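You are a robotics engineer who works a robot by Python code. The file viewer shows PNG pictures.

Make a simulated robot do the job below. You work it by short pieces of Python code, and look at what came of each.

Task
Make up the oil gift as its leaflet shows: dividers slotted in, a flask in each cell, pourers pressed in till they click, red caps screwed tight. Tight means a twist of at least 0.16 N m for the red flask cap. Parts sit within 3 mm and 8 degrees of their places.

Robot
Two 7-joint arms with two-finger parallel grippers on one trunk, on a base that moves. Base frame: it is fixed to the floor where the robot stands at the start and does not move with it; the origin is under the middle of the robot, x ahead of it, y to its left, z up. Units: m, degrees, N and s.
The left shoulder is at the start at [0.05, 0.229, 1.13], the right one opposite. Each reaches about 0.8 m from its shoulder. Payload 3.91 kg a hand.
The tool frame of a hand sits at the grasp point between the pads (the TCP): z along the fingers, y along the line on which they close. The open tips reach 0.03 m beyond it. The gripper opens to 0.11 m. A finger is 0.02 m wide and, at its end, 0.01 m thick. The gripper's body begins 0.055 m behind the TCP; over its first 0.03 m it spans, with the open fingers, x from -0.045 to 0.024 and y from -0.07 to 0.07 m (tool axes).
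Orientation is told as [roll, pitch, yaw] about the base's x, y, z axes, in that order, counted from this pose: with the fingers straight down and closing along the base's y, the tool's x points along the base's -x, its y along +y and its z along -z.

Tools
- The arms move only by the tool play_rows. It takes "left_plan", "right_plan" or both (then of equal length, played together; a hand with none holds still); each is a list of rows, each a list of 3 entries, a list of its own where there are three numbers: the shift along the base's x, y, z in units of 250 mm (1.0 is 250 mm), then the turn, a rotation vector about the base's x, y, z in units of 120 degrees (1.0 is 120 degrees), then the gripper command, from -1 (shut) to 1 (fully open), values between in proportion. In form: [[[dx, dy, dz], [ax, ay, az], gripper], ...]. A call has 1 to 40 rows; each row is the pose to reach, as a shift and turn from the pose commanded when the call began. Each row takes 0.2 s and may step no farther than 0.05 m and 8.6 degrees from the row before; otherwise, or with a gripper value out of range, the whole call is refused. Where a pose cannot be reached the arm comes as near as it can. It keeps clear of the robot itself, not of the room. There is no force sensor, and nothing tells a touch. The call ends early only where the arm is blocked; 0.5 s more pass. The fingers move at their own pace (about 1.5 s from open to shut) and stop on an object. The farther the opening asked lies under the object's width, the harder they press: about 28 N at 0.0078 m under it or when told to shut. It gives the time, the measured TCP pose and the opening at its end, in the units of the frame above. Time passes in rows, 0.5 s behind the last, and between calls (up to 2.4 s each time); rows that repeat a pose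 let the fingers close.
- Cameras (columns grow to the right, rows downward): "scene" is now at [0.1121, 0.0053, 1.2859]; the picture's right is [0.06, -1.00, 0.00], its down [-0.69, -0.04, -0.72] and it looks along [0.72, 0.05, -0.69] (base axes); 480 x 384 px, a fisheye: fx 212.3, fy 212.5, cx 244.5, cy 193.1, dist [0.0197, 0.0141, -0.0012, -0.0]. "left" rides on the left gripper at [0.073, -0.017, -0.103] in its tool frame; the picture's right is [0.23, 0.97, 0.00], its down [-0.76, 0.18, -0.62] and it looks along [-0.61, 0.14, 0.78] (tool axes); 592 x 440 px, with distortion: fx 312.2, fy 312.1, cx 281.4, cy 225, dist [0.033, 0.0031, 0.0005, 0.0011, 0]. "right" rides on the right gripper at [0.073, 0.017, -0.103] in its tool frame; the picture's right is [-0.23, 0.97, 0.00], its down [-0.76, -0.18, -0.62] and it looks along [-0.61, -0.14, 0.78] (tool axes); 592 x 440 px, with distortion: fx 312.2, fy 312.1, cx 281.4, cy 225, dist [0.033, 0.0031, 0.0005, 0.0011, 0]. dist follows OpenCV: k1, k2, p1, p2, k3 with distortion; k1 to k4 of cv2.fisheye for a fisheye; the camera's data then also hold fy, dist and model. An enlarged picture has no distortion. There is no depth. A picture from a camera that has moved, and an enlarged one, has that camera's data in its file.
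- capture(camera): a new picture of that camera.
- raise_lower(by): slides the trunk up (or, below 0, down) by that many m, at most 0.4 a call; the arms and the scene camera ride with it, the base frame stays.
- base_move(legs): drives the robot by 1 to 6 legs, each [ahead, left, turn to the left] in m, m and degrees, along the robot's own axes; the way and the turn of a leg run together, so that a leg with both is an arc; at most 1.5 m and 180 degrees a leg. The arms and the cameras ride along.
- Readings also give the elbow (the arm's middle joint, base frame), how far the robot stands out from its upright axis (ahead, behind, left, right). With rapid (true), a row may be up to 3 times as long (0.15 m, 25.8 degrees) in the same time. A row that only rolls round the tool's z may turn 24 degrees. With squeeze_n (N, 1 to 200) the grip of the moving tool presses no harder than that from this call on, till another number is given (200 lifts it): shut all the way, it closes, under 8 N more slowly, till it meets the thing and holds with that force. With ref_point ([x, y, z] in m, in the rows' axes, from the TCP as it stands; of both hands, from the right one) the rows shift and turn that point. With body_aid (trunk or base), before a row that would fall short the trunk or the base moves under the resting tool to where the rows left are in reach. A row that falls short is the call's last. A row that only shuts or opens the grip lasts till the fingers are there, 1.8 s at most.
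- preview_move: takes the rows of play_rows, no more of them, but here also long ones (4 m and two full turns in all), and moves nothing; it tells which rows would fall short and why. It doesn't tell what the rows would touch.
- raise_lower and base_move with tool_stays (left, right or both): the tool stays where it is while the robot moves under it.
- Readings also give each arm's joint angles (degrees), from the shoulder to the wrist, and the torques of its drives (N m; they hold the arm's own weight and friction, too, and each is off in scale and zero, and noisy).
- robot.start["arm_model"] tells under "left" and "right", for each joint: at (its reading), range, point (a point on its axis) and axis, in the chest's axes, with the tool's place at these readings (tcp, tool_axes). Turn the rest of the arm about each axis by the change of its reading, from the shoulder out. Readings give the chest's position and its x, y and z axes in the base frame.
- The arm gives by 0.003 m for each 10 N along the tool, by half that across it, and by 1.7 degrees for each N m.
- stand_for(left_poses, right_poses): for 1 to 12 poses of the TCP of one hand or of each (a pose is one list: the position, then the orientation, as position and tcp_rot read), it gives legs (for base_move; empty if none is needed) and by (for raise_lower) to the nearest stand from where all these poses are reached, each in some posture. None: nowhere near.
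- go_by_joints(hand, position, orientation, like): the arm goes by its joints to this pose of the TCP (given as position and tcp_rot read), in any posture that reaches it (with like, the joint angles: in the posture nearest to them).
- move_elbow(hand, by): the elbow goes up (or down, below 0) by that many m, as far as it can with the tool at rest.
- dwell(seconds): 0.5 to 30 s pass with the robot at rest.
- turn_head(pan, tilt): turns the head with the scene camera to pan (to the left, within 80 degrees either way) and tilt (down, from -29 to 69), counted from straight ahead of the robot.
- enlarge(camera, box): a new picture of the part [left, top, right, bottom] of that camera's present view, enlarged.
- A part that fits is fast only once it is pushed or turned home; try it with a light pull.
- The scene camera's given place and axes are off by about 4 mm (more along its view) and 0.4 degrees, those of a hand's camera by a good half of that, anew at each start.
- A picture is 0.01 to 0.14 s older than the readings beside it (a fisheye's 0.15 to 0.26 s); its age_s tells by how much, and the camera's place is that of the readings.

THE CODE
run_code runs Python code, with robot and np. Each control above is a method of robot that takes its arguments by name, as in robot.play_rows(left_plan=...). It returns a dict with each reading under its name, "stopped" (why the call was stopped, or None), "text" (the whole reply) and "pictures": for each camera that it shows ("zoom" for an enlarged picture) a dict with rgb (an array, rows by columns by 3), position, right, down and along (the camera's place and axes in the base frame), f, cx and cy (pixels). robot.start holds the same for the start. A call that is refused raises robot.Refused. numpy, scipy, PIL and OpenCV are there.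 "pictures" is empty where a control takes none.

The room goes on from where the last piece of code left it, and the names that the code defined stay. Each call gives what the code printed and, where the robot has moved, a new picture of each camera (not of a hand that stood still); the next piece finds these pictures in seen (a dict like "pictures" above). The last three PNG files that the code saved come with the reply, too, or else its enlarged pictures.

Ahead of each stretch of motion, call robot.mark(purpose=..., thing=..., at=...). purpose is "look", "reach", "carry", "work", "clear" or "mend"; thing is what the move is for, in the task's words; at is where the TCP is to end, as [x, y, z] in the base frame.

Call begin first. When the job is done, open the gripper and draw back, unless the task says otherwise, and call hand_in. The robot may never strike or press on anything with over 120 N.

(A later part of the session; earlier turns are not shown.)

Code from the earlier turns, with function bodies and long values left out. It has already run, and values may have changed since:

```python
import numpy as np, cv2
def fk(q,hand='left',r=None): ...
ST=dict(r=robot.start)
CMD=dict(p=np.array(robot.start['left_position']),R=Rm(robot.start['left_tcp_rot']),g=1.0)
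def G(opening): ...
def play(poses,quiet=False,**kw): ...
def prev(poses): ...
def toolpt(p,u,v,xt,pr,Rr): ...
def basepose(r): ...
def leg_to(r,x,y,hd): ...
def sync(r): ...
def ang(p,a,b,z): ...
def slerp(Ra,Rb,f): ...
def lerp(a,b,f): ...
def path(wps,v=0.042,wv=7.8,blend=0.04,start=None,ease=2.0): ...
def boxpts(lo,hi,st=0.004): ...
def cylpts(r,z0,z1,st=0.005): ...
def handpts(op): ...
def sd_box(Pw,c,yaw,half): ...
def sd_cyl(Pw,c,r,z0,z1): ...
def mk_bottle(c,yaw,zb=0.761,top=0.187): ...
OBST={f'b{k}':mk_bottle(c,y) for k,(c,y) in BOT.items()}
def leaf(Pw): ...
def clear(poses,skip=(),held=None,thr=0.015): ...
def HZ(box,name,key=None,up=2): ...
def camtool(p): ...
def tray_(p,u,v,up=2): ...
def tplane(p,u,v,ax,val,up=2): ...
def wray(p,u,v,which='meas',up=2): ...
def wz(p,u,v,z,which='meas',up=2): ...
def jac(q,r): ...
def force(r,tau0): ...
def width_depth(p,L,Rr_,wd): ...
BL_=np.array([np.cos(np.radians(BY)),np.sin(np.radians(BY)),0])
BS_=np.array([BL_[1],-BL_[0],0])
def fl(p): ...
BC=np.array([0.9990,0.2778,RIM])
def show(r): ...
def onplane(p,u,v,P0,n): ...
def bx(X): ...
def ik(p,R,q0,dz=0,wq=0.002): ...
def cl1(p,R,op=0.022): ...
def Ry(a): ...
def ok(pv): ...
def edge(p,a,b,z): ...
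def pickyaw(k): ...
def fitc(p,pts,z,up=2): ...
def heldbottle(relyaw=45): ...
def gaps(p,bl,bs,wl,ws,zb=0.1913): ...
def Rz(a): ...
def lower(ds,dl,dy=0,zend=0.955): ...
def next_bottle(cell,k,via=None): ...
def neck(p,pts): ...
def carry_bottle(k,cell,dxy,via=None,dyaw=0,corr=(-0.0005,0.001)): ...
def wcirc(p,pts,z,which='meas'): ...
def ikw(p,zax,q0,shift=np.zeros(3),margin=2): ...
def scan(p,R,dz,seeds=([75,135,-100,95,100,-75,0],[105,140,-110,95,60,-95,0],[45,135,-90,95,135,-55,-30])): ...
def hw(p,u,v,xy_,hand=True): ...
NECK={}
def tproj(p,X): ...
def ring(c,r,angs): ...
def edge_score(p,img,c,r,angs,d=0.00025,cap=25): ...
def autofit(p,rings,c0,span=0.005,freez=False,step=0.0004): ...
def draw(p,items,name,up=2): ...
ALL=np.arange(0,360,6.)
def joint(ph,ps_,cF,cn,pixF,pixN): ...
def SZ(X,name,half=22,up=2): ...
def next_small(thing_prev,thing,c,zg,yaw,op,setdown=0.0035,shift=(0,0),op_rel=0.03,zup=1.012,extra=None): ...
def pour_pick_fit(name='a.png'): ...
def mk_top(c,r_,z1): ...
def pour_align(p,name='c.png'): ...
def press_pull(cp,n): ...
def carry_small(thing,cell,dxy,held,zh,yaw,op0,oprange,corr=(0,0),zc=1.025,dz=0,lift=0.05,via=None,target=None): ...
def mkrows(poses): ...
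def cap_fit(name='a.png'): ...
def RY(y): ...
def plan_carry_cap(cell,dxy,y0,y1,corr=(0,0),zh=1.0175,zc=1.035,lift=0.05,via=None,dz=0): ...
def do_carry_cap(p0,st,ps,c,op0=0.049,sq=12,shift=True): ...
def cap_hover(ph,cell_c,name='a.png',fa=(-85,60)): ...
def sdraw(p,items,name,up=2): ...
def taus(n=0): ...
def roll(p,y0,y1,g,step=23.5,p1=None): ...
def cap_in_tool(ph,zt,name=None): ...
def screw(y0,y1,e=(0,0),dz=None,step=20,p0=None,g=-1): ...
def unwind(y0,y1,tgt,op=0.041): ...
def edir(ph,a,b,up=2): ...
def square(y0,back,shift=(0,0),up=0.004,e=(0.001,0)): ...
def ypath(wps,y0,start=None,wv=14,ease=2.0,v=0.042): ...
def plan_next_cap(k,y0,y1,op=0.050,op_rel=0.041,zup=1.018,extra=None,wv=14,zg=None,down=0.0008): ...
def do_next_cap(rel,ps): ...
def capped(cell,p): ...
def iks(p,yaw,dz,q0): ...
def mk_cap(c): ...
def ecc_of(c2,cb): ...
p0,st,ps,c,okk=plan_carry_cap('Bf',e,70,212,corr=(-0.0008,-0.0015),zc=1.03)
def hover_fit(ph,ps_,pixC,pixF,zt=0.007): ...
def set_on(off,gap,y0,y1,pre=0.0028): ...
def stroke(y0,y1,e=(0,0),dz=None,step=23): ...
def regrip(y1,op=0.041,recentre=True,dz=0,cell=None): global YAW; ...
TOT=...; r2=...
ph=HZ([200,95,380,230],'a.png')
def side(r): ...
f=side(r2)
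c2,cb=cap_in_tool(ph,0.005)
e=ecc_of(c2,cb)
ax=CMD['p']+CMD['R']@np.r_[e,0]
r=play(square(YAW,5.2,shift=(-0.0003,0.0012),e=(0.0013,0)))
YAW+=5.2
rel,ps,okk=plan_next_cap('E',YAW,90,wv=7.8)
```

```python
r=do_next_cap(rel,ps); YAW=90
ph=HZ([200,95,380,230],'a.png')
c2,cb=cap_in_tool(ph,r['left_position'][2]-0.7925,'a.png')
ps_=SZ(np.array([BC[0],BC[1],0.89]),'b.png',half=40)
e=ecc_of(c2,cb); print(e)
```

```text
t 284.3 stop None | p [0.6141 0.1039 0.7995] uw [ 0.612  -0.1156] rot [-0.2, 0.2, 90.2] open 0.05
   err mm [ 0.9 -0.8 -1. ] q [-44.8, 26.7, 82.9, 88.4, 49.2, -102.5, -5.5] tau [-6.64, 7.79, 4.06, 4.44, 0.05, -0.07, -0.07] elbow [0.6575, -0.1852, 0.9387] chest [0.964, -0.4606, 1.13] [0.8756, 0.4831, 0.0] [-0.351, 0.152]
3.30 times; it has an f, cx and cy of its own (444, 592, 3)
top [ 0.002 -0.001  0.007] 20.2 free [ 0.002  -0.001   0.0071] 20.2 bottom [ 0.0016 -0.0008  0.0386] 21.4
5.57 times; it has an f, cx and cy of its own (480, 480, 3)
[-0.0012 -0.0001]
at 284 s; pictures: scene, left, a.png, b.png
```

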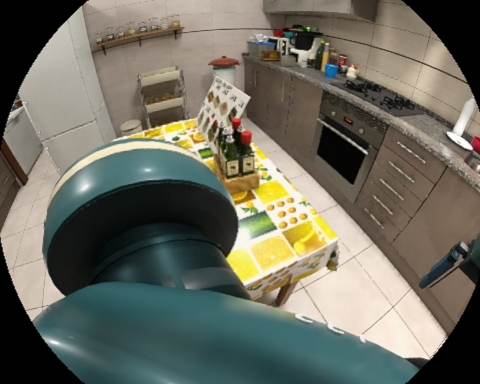

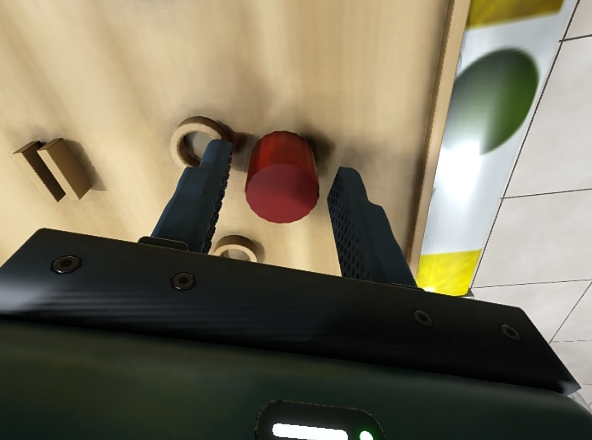

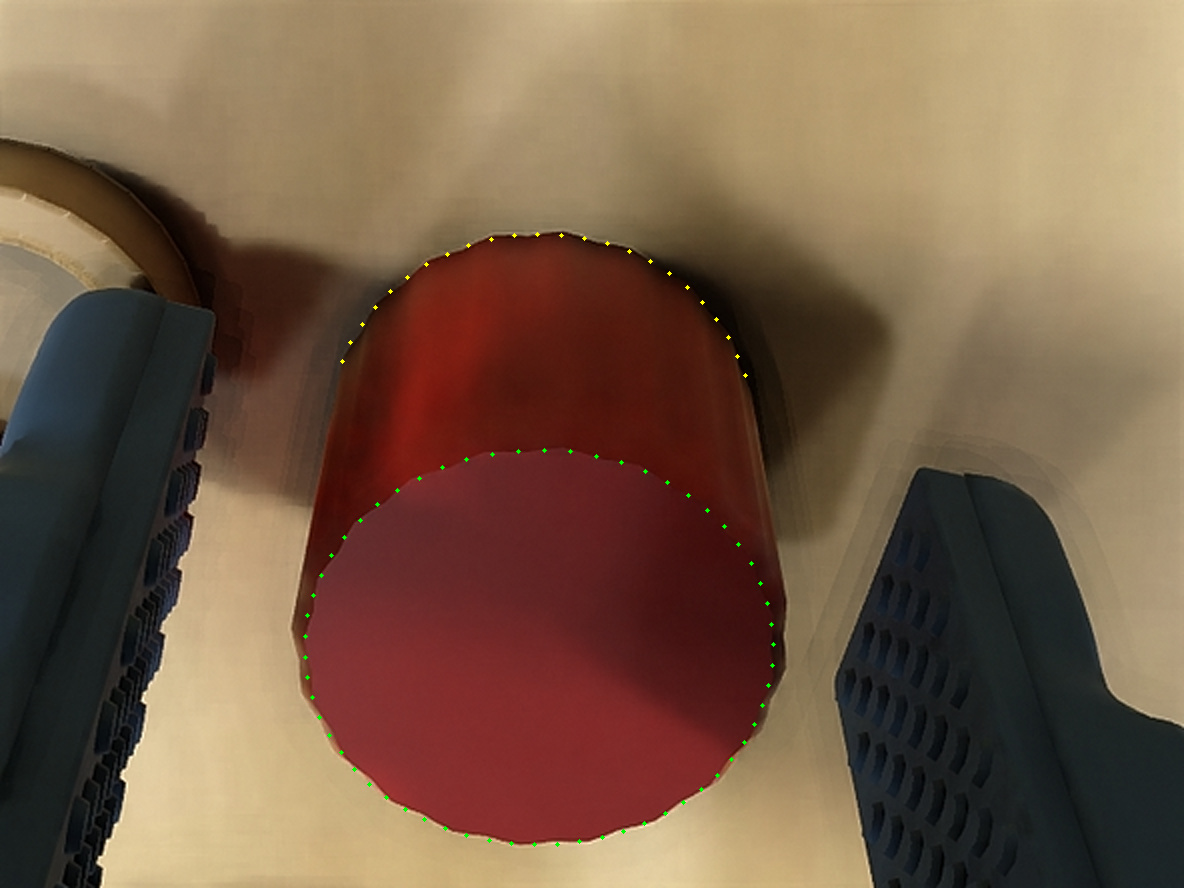

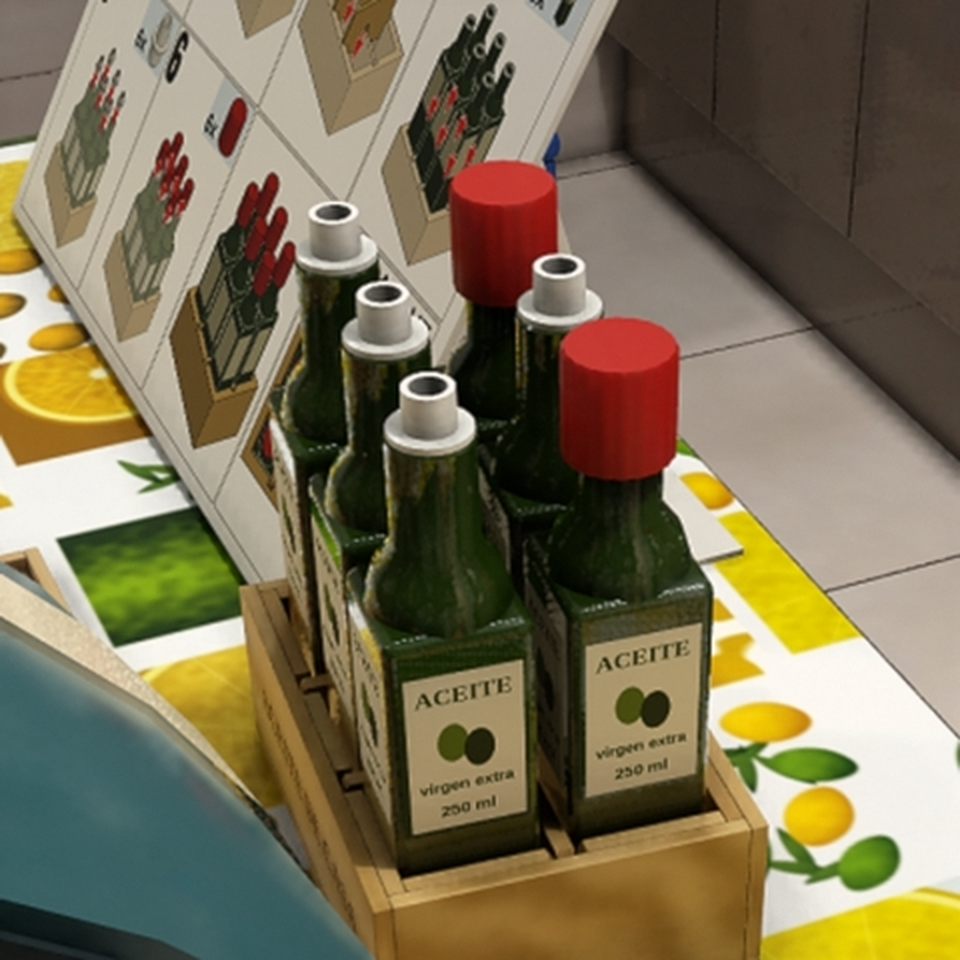

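```python
p0,st,ps,c,okk=plan_carry_cap('Bm',(-0.001,0),90,203,corr=(-0.0008,-0.0015),zc=1.033)
q=ST['r']['left_joint angles']
for i,(P_,R_,g) in enumerate(ps):
    q,e_,el=ik(P_,R_,q)
    if i%3==0 or i==len(ps)-1: print(i,q,e_,el)
print(bx(np.r_[c[:2],1]))
```

```text
rows 20 clearance {('held', 'topBm'): (0.0113, 20)}
every row is in reach
0 [ -45.   27.   84.   89.   50. -103.   -5.] 0.0 [ 0.656 -0.186  0.942]
3 [ -45.   34.   87.   95.   53. -114.   16.] 0.0 [ 0.653 -0.151  0.959]
6 [ -51.   47.   83.   96.   65. -114.   56.] 0.0 [ 0.649 -0.097  1.007]
9 [ -54.   63.   82.   91.   74. -114.   91.] 0.0 [ 0.673 -0.034  1.057]
12 [ -54.   79.   79.   81.   79. -113.  120.] 0.0 [0.723 0.02  1.106]
15 [ -60.   96.   74.   69.   88. -104.  148.] 0.0 [0.788 0.054 1.152]
18 [-65. 103.  72.  62.  92. -98. 158.] 0.0 [0.824 0.064 1.163]
[0.024  0.0028 1.    ]
at 284 s; pictures: scene
```

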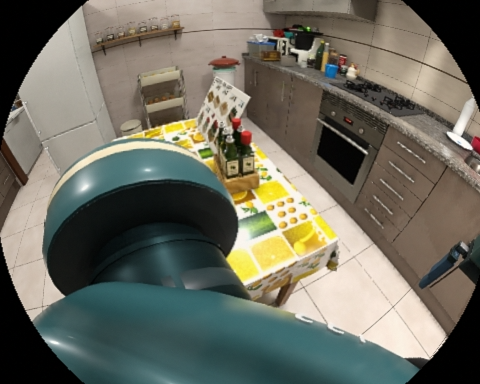

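```python
r=do_carry_cap(p0,st,ps,c,op0=0.05,sq=22); YAW=203
ph=HZ([200,95,380,230],'a.png')
ps_=SZ(np.array([c[0],c[1],0.975]),'b.png',half=22)
```

```text
t 285.6 stop None | p [0.6145 0.1037 0.8011] uw [ 0.6123 -0.1159] rot [-0.2, 0.1, 90.2] open 0.032
   err mm [ 1.3 -2.   0.6] q [-44.7, 26.9, 82.9, 88.3, 49.2, -102.5, -5.5] tau [-6.78, 8.27, 3.89, 4.33, 0.07, -0.1, -0.06] elbow [0.6557, -0.188, 0.9394] chest [0.9641, -0.4606, 1.13] [0.8756, 0.483, 0.0] [-0.351, 0.152]
t 289.9 stop None | p [1.0214 0.287  1.0189] uw [ 1.0575 -0.0852] rot [-0.1, 0.2, -156.9] open 0.032
   err mm [-0.   0.1  1.4] q [-46.4, 105.7, 45.3, 62.1, 100.4, -93.0, 157.9] tau [6.75, 10.13, 4.99, -0.89, 0.06, -0.13, -0.12] elbow [0.8253, 0.0633, 1.1882] chest [0.9641, -0.4607, 1.1294] [0.8756, 0.483, 0.0] [-0.351, 0.152]
3.30 times; it has an f, cx and cy of its own (444, 592, 3)
8.43 times; it has an f, cx and cy of its own (480, 480, 3)
at 290 s; pictures: scene, left, a.png, b.png
```

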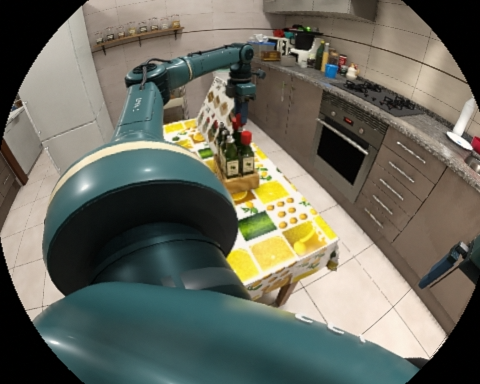

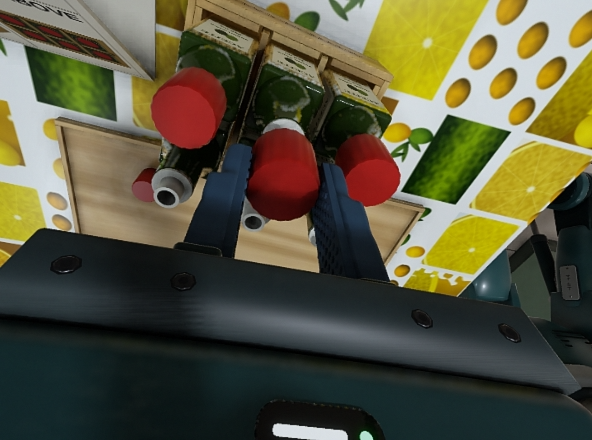

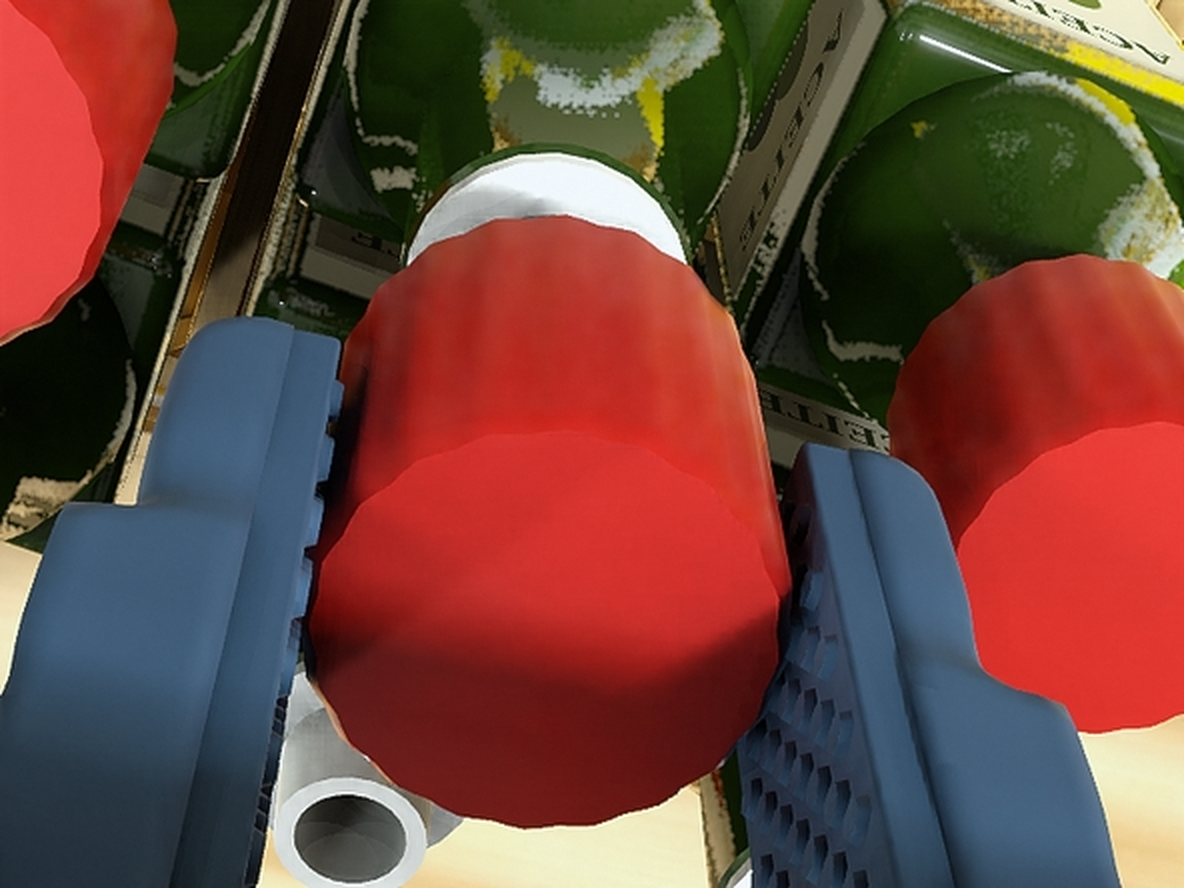

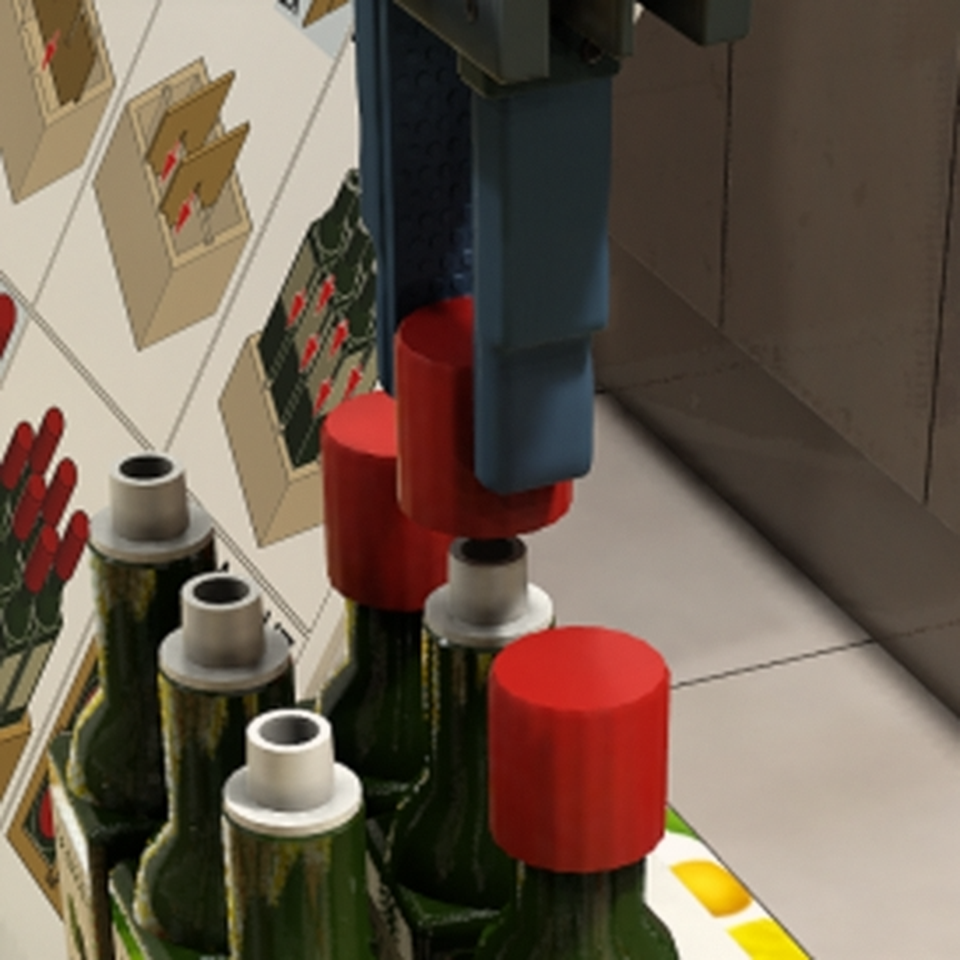

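```python
c2,cb,n=hover_fit(ph,ps_,(486,498),(489,609))
print('ecc',ecc_of(c2,cb))
# neighbours' caps seen from the hand
pn=HZ([130,40,430,265],'c.png')
P_,R_=pn['meas']
for k,g in (('Bf',(0,-0.0536)),('Bn',(0,0.0536))):
    g0=R_.T@(np.r_[NECK[k][:2],0.971]-P_)
    cc,s=autofit(pn,[(0,0.015,ALL)],g0,span=0.006); cc,s=autofit(pn,[(0,0.015,ALL)],cc,span=0.0008,freez=True)
    print(k,cc,s,bx(P_+R_@cc),'dist to neck',np.linalg.norm((cc-n)[:2]))
```

```text
top [ 0.0033 -0.001   0.007 ] 20.4 free [ 0.0033 -0.001   0.007 ] 20.4 bottom [ 0.003  -0.0008  0.0385] 24.9
flange [ 0.0016 -0.0003  0.0659] 25.0 hand-cam offset mm [-1.4  0.5 27.4]
neck in tool [ 0.0035 -0.0008  0.0613] pixel residual [0.8 0.3] offset mm [ 0.6 -0.  22.8] neck world [0.0276 0.0043 0.9576]
ecc [ 0.0001 -0.0001]
1.99 times; it has an f, cx and cy of its own (444, 592, 3)
Bf [ 0.0095 -0.0511  0.0453] 23.0 [0.0268 0.0549 0.9737] dist to neck 0.05061004353034876
Bn [-0.0033  0.0521  0.0463] 18.0 [ 0.0279 -0.0491  0.9725] dist to neck 0.05335738844620969
at 290 s; pictures: a.png, b.png, c.png
```

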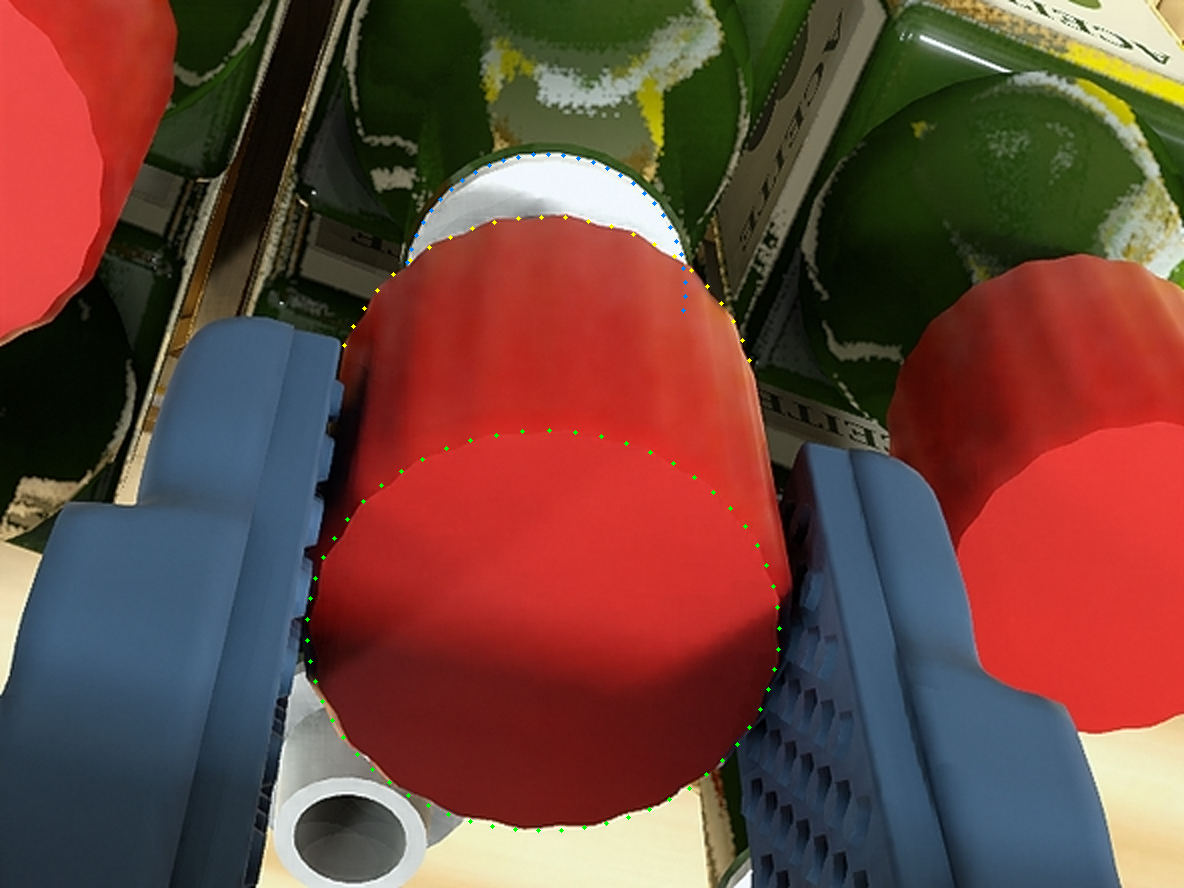

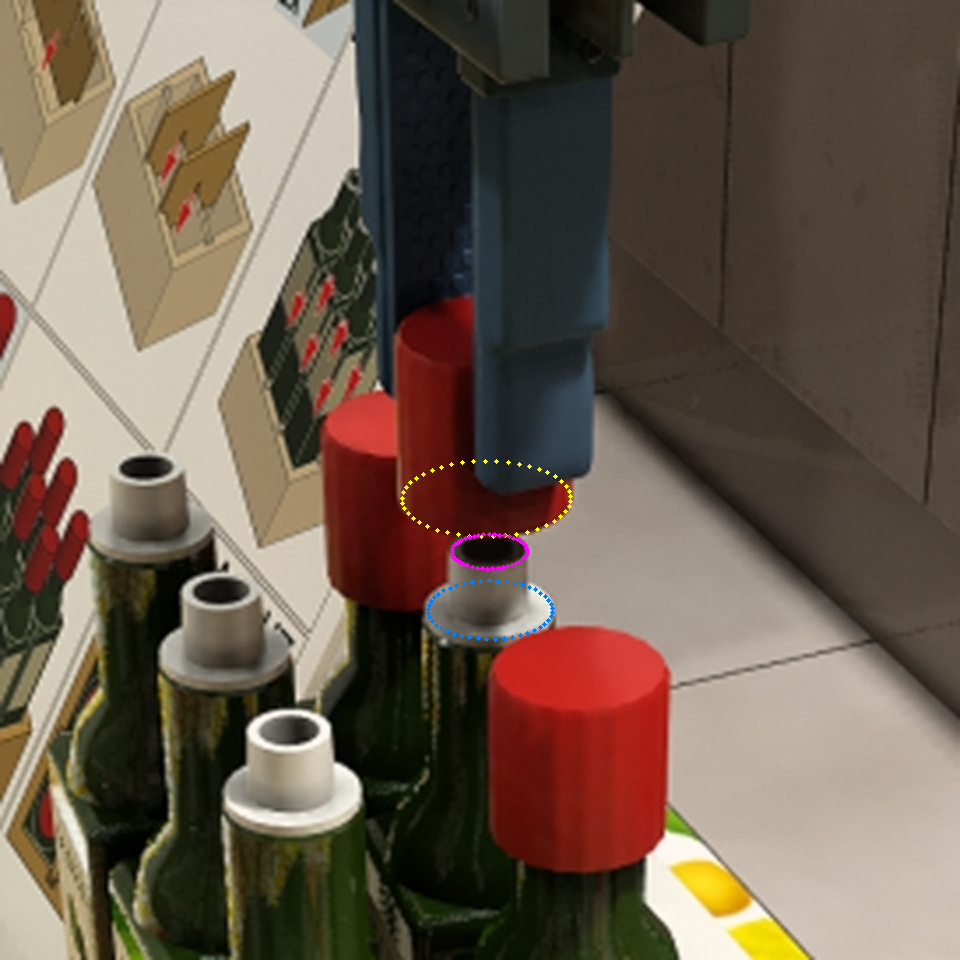

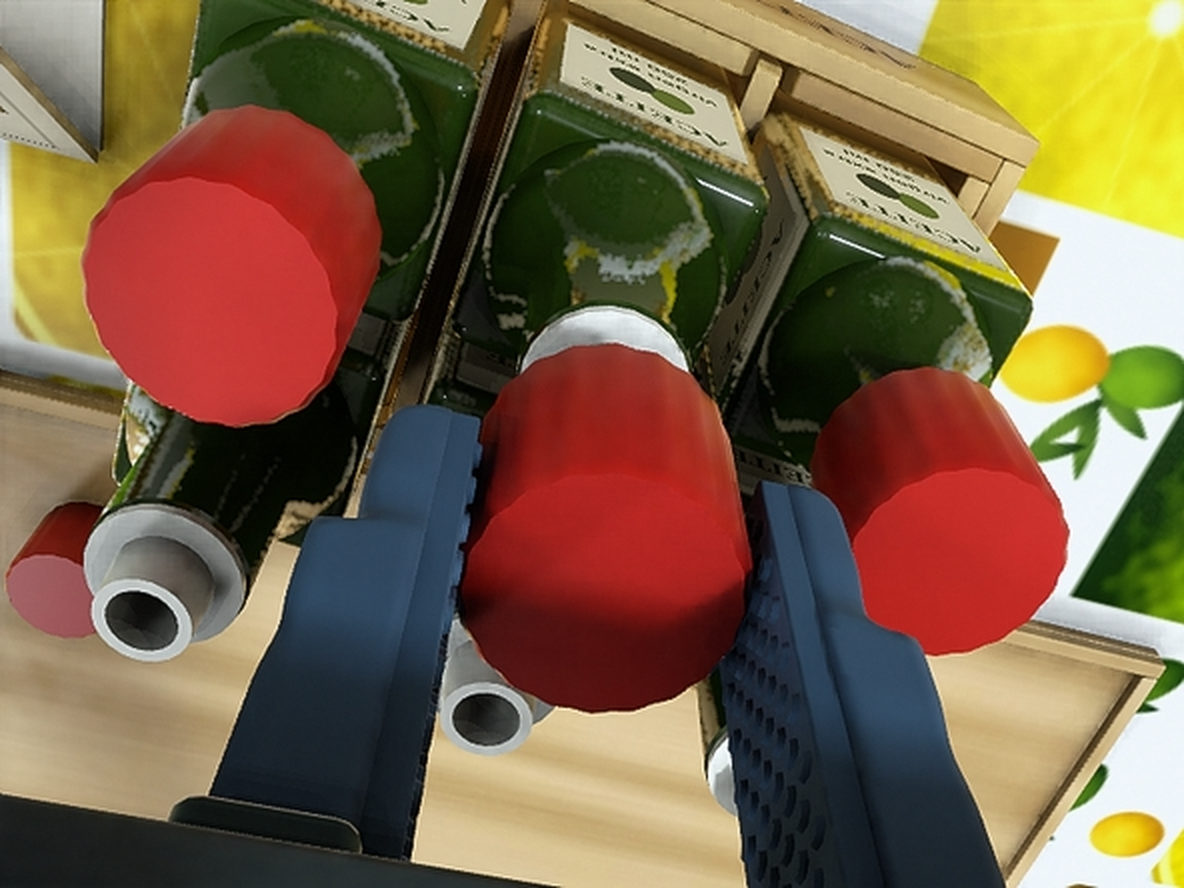

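```python
r,f,zc_=set_on((0.0004,0.0),0.0229,203,208); YAW=208; TOT=0
ps0=SZ(np.array([c[0],c[1],0.94]),'c.png',half=28)
if not r['stopped'] and -11<f[2]<-1.5:
    y1=YAW-(r['left_joint angles'][6]+166)
    r2=stroke(YAW,y1,e=(0.0,0),dz=-0.001)
    if r2: TOT+=YAW-y1; YAW=y1; print('side',side(r2).round(1))
print('YAW',YAW,TOT)
ph=HZ([200,95,380,230],'a.png')
ps_=SZ(np.array([c[0],c[1],0.94]),'b.png',half=28)
```

```text
t 291.9 stop None | p [1.0216 0.2877 0.9834] uw [ 1.058  -0.0846] rot [-0.2, 0.1, -152.2] open 0.032
   err mm [-0.2  0.6  1.7] q [-47.5, 105.3, 40.2, 63.3, 102.9, -87.3, 162.7] tau [5.29, 8.08, 3.19, -0.13, 0.16, 0.12, -0.02] elbow [0.8259, 0.0601, 1.1852] chest [0.964, -0.4611, 1.1306] [0.8756, 0.4831, 0.0003] [-0.351, 0.152]
expected contact z 0.9845 force [ 0.9  0.5 -6.4]
7.82 times; it has an f, cx and cy of its own (480, 480, 3)
t 295.5 stop None | p [1.0233 0.287  0.9825] uw [ 1.0593 -0.0858] rot [-0.1, 0.2, -120.5] open 0.032
   err mm [ 1.5 -0.1  1.8] q [-50.3, 104.6, 43.7, 63.7, 101.5, -87.5, -165.3] tau [6.84, 8.04, 4.18, -0.18, 0.13, 0.07, -0.1] elbow [0.822, 0.0642, 1.1803] chest [0.9643, -0.461, 1.1338] [0.8756, 0.4831, 0.0002] [-0.351, 0.152]
side [ 0.7 -0. ]
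YAW -120.69999999999999 328.7
3.30 times; it has an f, cx and cy of its own (444, 592, 3)
7.83 times; it has an f, cx and cy of its own (480, 480, 3)
at 295 s; pictures: scene, left, c.png, a.png, b.png
```

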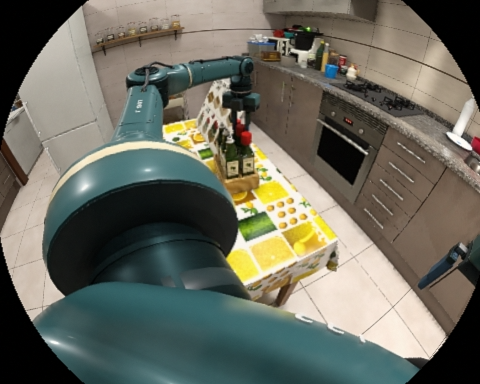

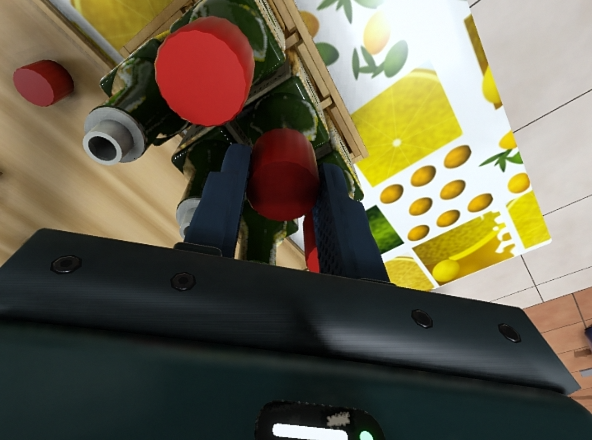

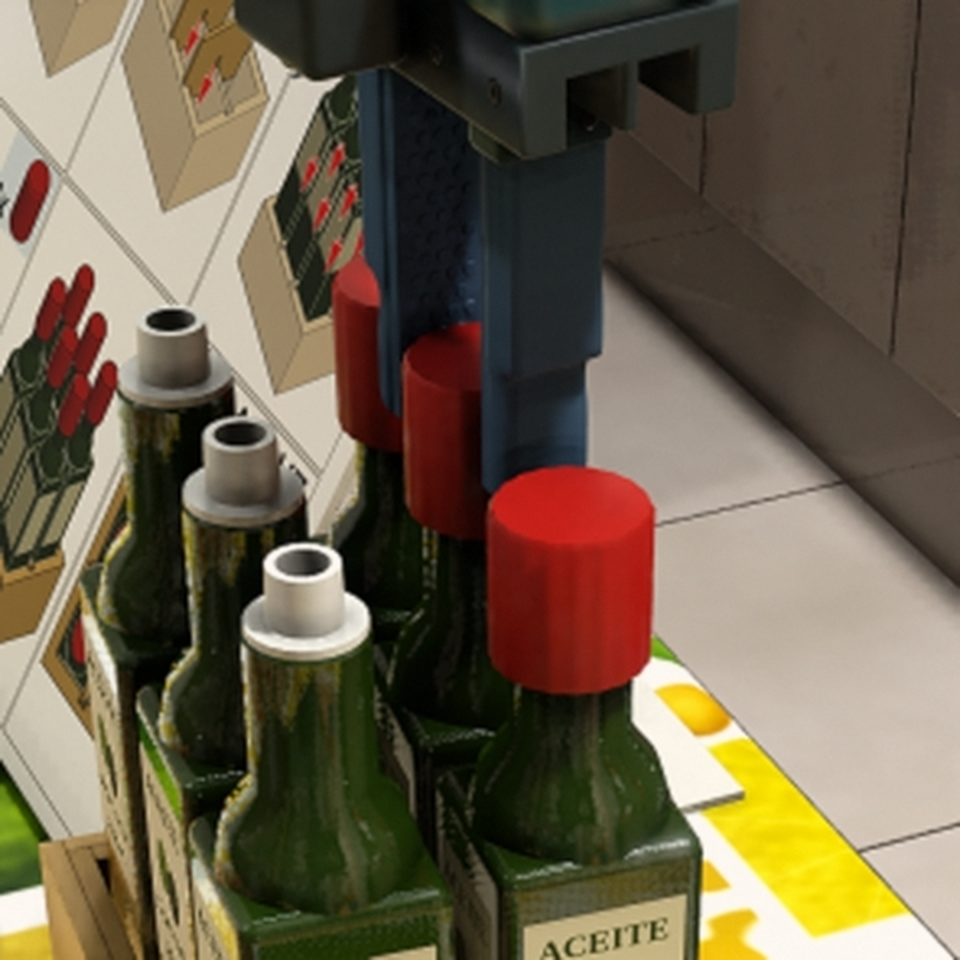

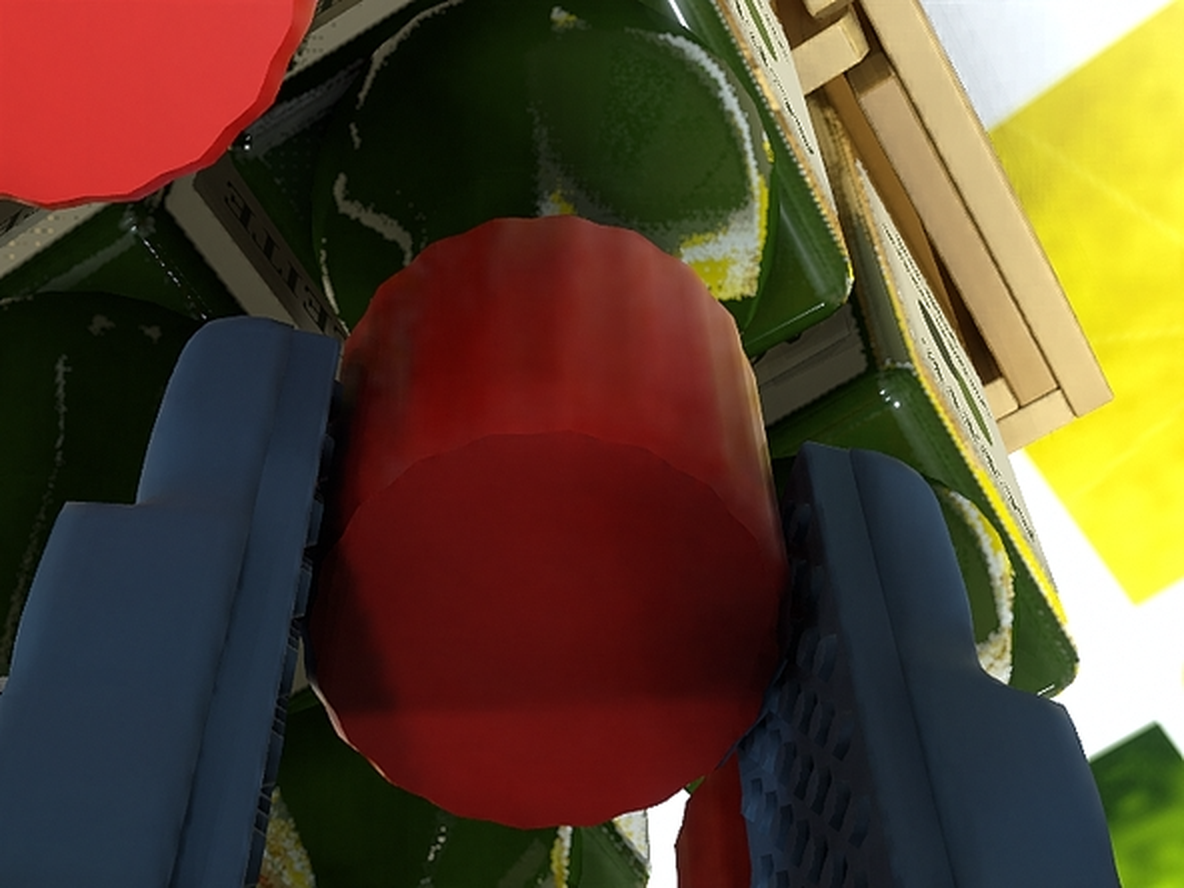

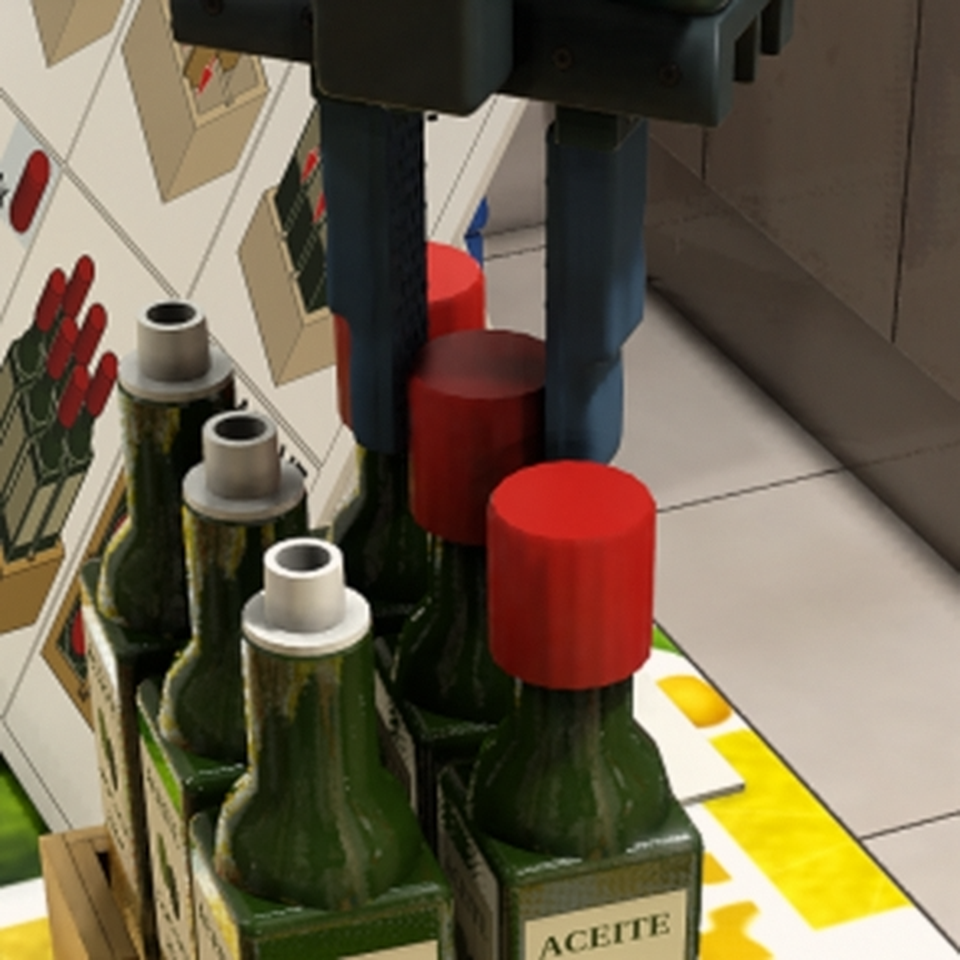

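```python
def second(cell,op=0.039,dz=0.001,j7=163):
    global YAW,TOT
    y1=YAW+(j7-ST['r']['left_joint angles'][6])
    r,e=regrip(y1,op=op,recentre=False,dz=dz,cell=cell)
    if not r: return None
    y1=YAW-min(r['left_joint angles'][6]+166,660-TOT)
    r2=stroke(YAW,y1,e=e)
    if r2: TOT+=YAW-y1; YAW=y1; print('side',side(r2).round(1),'YAW',YAW,'TOT',TOT)
    return r2
r2=second('Bm')
ph=HZ([200,95,380,230],'a.png')
ps_=SZ(np.array([c[0],c[1],0.94]),'b.png',half=28)
```

```text
rows 17 clearance ok
t 300.0 stop None | p [1.0219 0.2873 0.9817] uw [ 1.0581 -0.0851] rot [0.1, 0.0, -152.3] open 0.032
   err mm [0.1 0.2 0. ] q [-44.9, 106.0, 35.3, 63.8, 104.9, -85.6, 162.6] tau [7.42, 10.45, 4.61, -0.79, 0.17, 0.04, 0.01] elbow [0.8243, 0.0605, 1.1884] chest [0.9639, -0.4609, 1.1325] [0.8756, 0.4831, 0.0001] [-0.351, 0.152]
3.30 times; it has an f, cx and cy of its own (444, 592, 3)
top [ 0.005  -0.0012  0.005 ] 19.6 free [ 0.0039 -0.0008  0.0069] 20.8 bottom [ 0.0037 -0.0007  0.0384] 24.7
ecc [0.0008 0.    ]
t 303.7 stop None | p [1.0229 0.2881 0.9783] uw [ 1.0593 -0.0847] rot [0.3, 0.1, -121.0] open 0.032
   err mm [ 0.8  1.3 -0.7] q [-49.9, 104.3, 43.7, 63.9, 101.6, -87.6, -165.8] tau [7.79, 10.12, 5.4, -1.64, -0.28, 0.02, -0.04] elbow [0.8227, 0.0611, 1.1737] chest [0.9644, -0.46, 1.1293] [0.8756, 0.483, -0.0002] [-0.351, 0.152]
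side [-1.   1.3] YAW -121.0 TOT 657.3
3.30 times; it has an f, cx and cy of its own (444, 592, 3)
7.82 times; it has an f, cx and cy of its own (480, 480, 3)
at 304 s; pictures: scene, left, c.png, a.png, b.png
```

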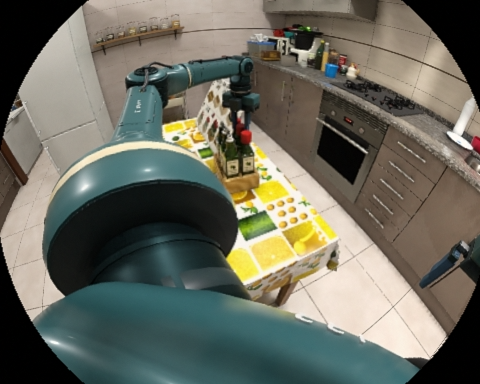

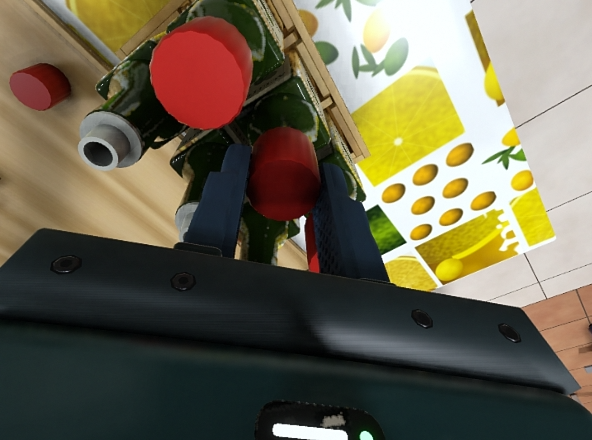

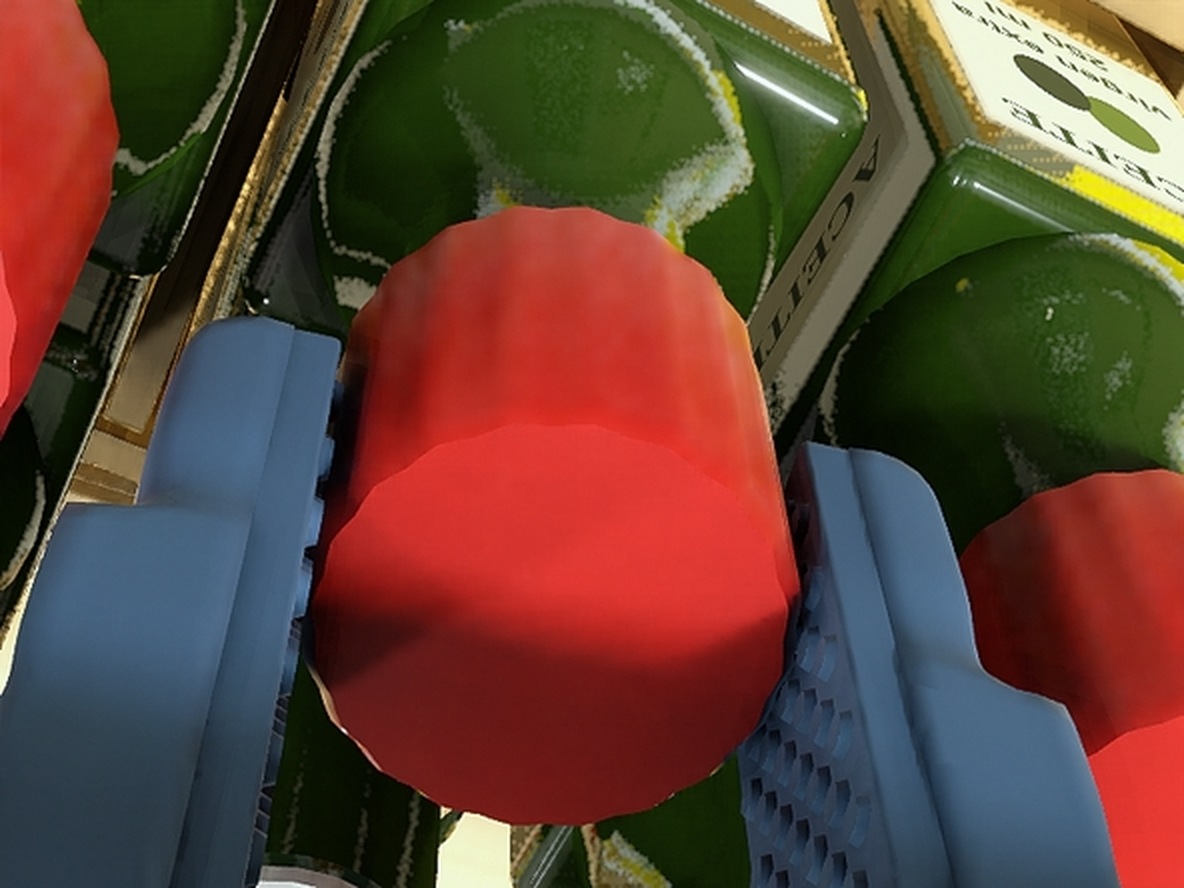

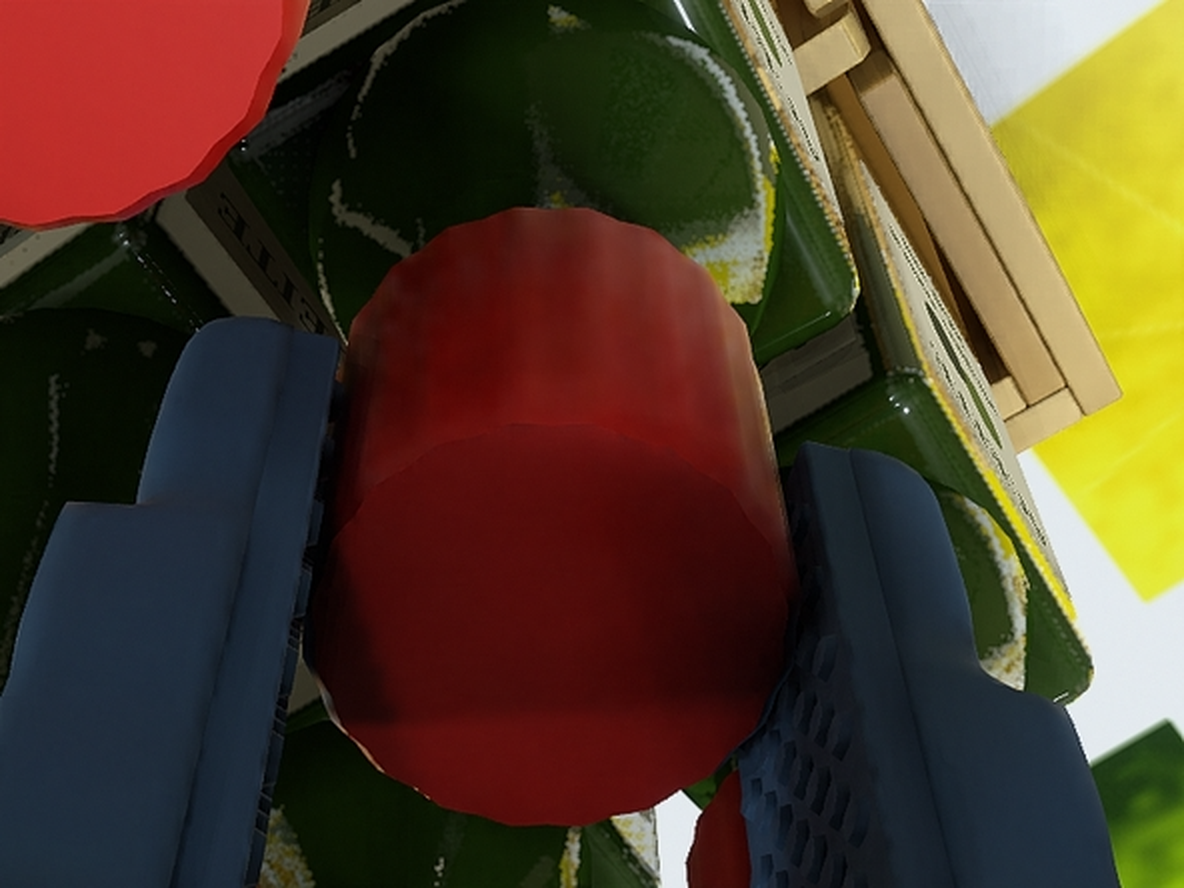

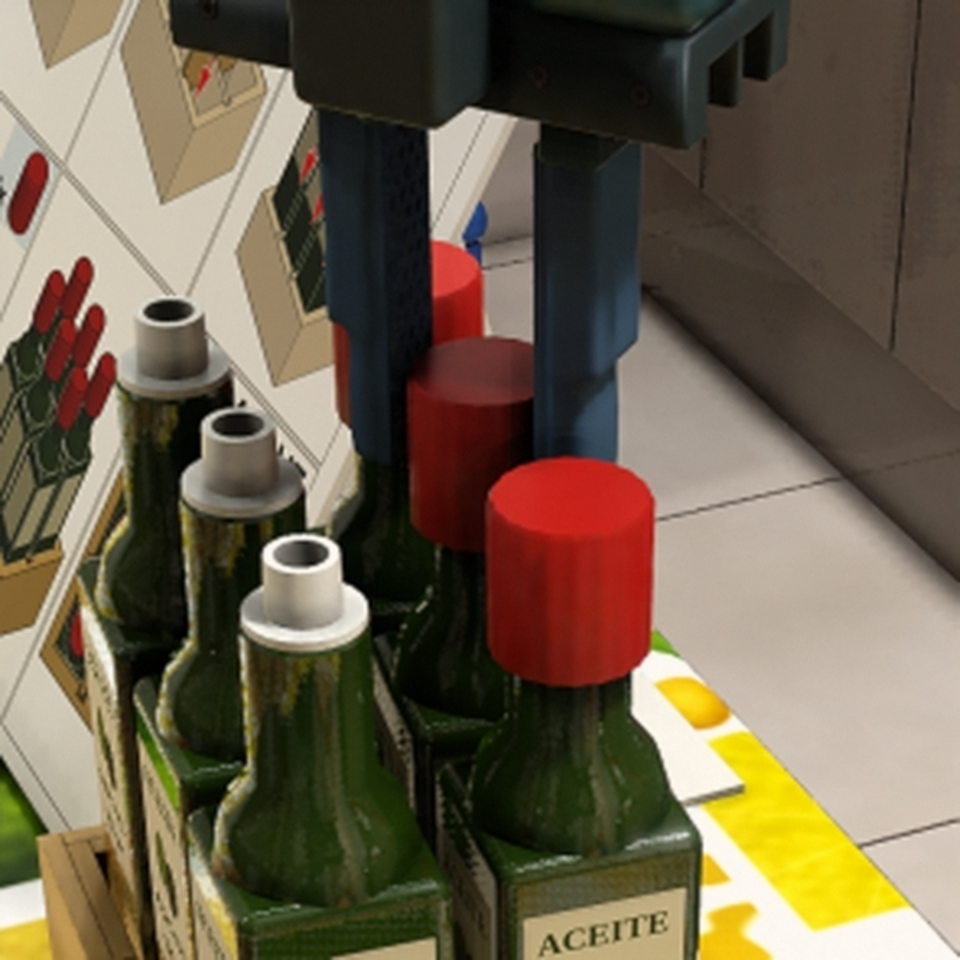

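```python
def third(cell,op=0.039,dz=0.001,tot=733,spare=40):
    global YAW,TOT
    need=tot-TOT
    y1=YAW+need+spare-(ST['r']['left_joint angles'][6]+166)
    r,e=regrip(y1,op=op,recentre=False,dz=dz,cell=cell)
    if not r: return None,None
    y1=YAW-need
    r2=stroke(YAW,y1,e=e,step=15)
    if r2: TOT+=YAW-y1; YAW=y1; f=side(r2); print('side s,l',round(f@BS_[:2],1),round(f@BL_[:2],1),'YAW',YAW,'TOT',TOT,'tau7',r2['left_joint torques'][6])
    return r2,e
r2,e=third('Bm')
ph=HZ([200,95,380,230],'a.png')
pw=HZ([130,0,430,225],'b.png')
ps_=SZ(np.array([c[0],c[1],0.94]),'c.png',half=28)
```

```text
rows 8 clearance ok
t 306.5 stop None | p [1.0228 0.287  0.9789] uw [ 1.0588 -0.0857] rot [-0.1, -0.1, -5.4] open 0.0317
   err mm [ 0.7  0.2 -1.1] q [-49.4, 104.6, 42.4, 63.8, 102.1, -87.1, -50.2] tau [6.79, 9.62, 4.66, -1.07, 0.17, -0.12, -0.04] elbow [0.8255, 0.061, 1.1786] chest [0.9639, -0.4612, 1.1337] [0.8756, 0.483, 0.0] [-0.351, 0.152]
3.30 times; it has an f, cx and cy of its own (444, 592, 3)
top [ 0.0045 -0.0018  0.005 ] 16.0 free [ 0.0045 -0.0018  0.0051] 16.1 bottom [ 0.0028 -0.0009  0.0366] 22.6
ecc [ 0.0006 -0.0006]
t 308.3 stop None | p [1.0234 0.286  0.9799] uw [ 1.0591 -0.0868] rot [-0.1, 0.4, -80.6] open 0.0317
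   err mm [ 1.9 -0.2  0.6] q [-50.6, 103.9, 45.0, 64.6, 100.4, -87.7, -124.8] tau [7.01, 7.83, 4.23, 0.01, -0.09, -0.71, -0.51] elbow [0.8237, 0.0591, 1.1784] chest [0.9643, -0.4609, 1.1298] [0.8756, 0.483, -0.0004] [-0.351, 0.152]
side s,l -3.5 -1.2 YAW -81.19999999999999 TOT 733.0 tau7 -0.51
3.30 times; it has an f, cx and cy of its own (444, 592, 3)
1.99 times; it has an f, cx and cy of its own (444, 592, 3)
7.82 times; it has an f, cx and cy of its own (480, 480, 3)
at 308 s; pictures: scene, left, a.png, b.png, c.png
```

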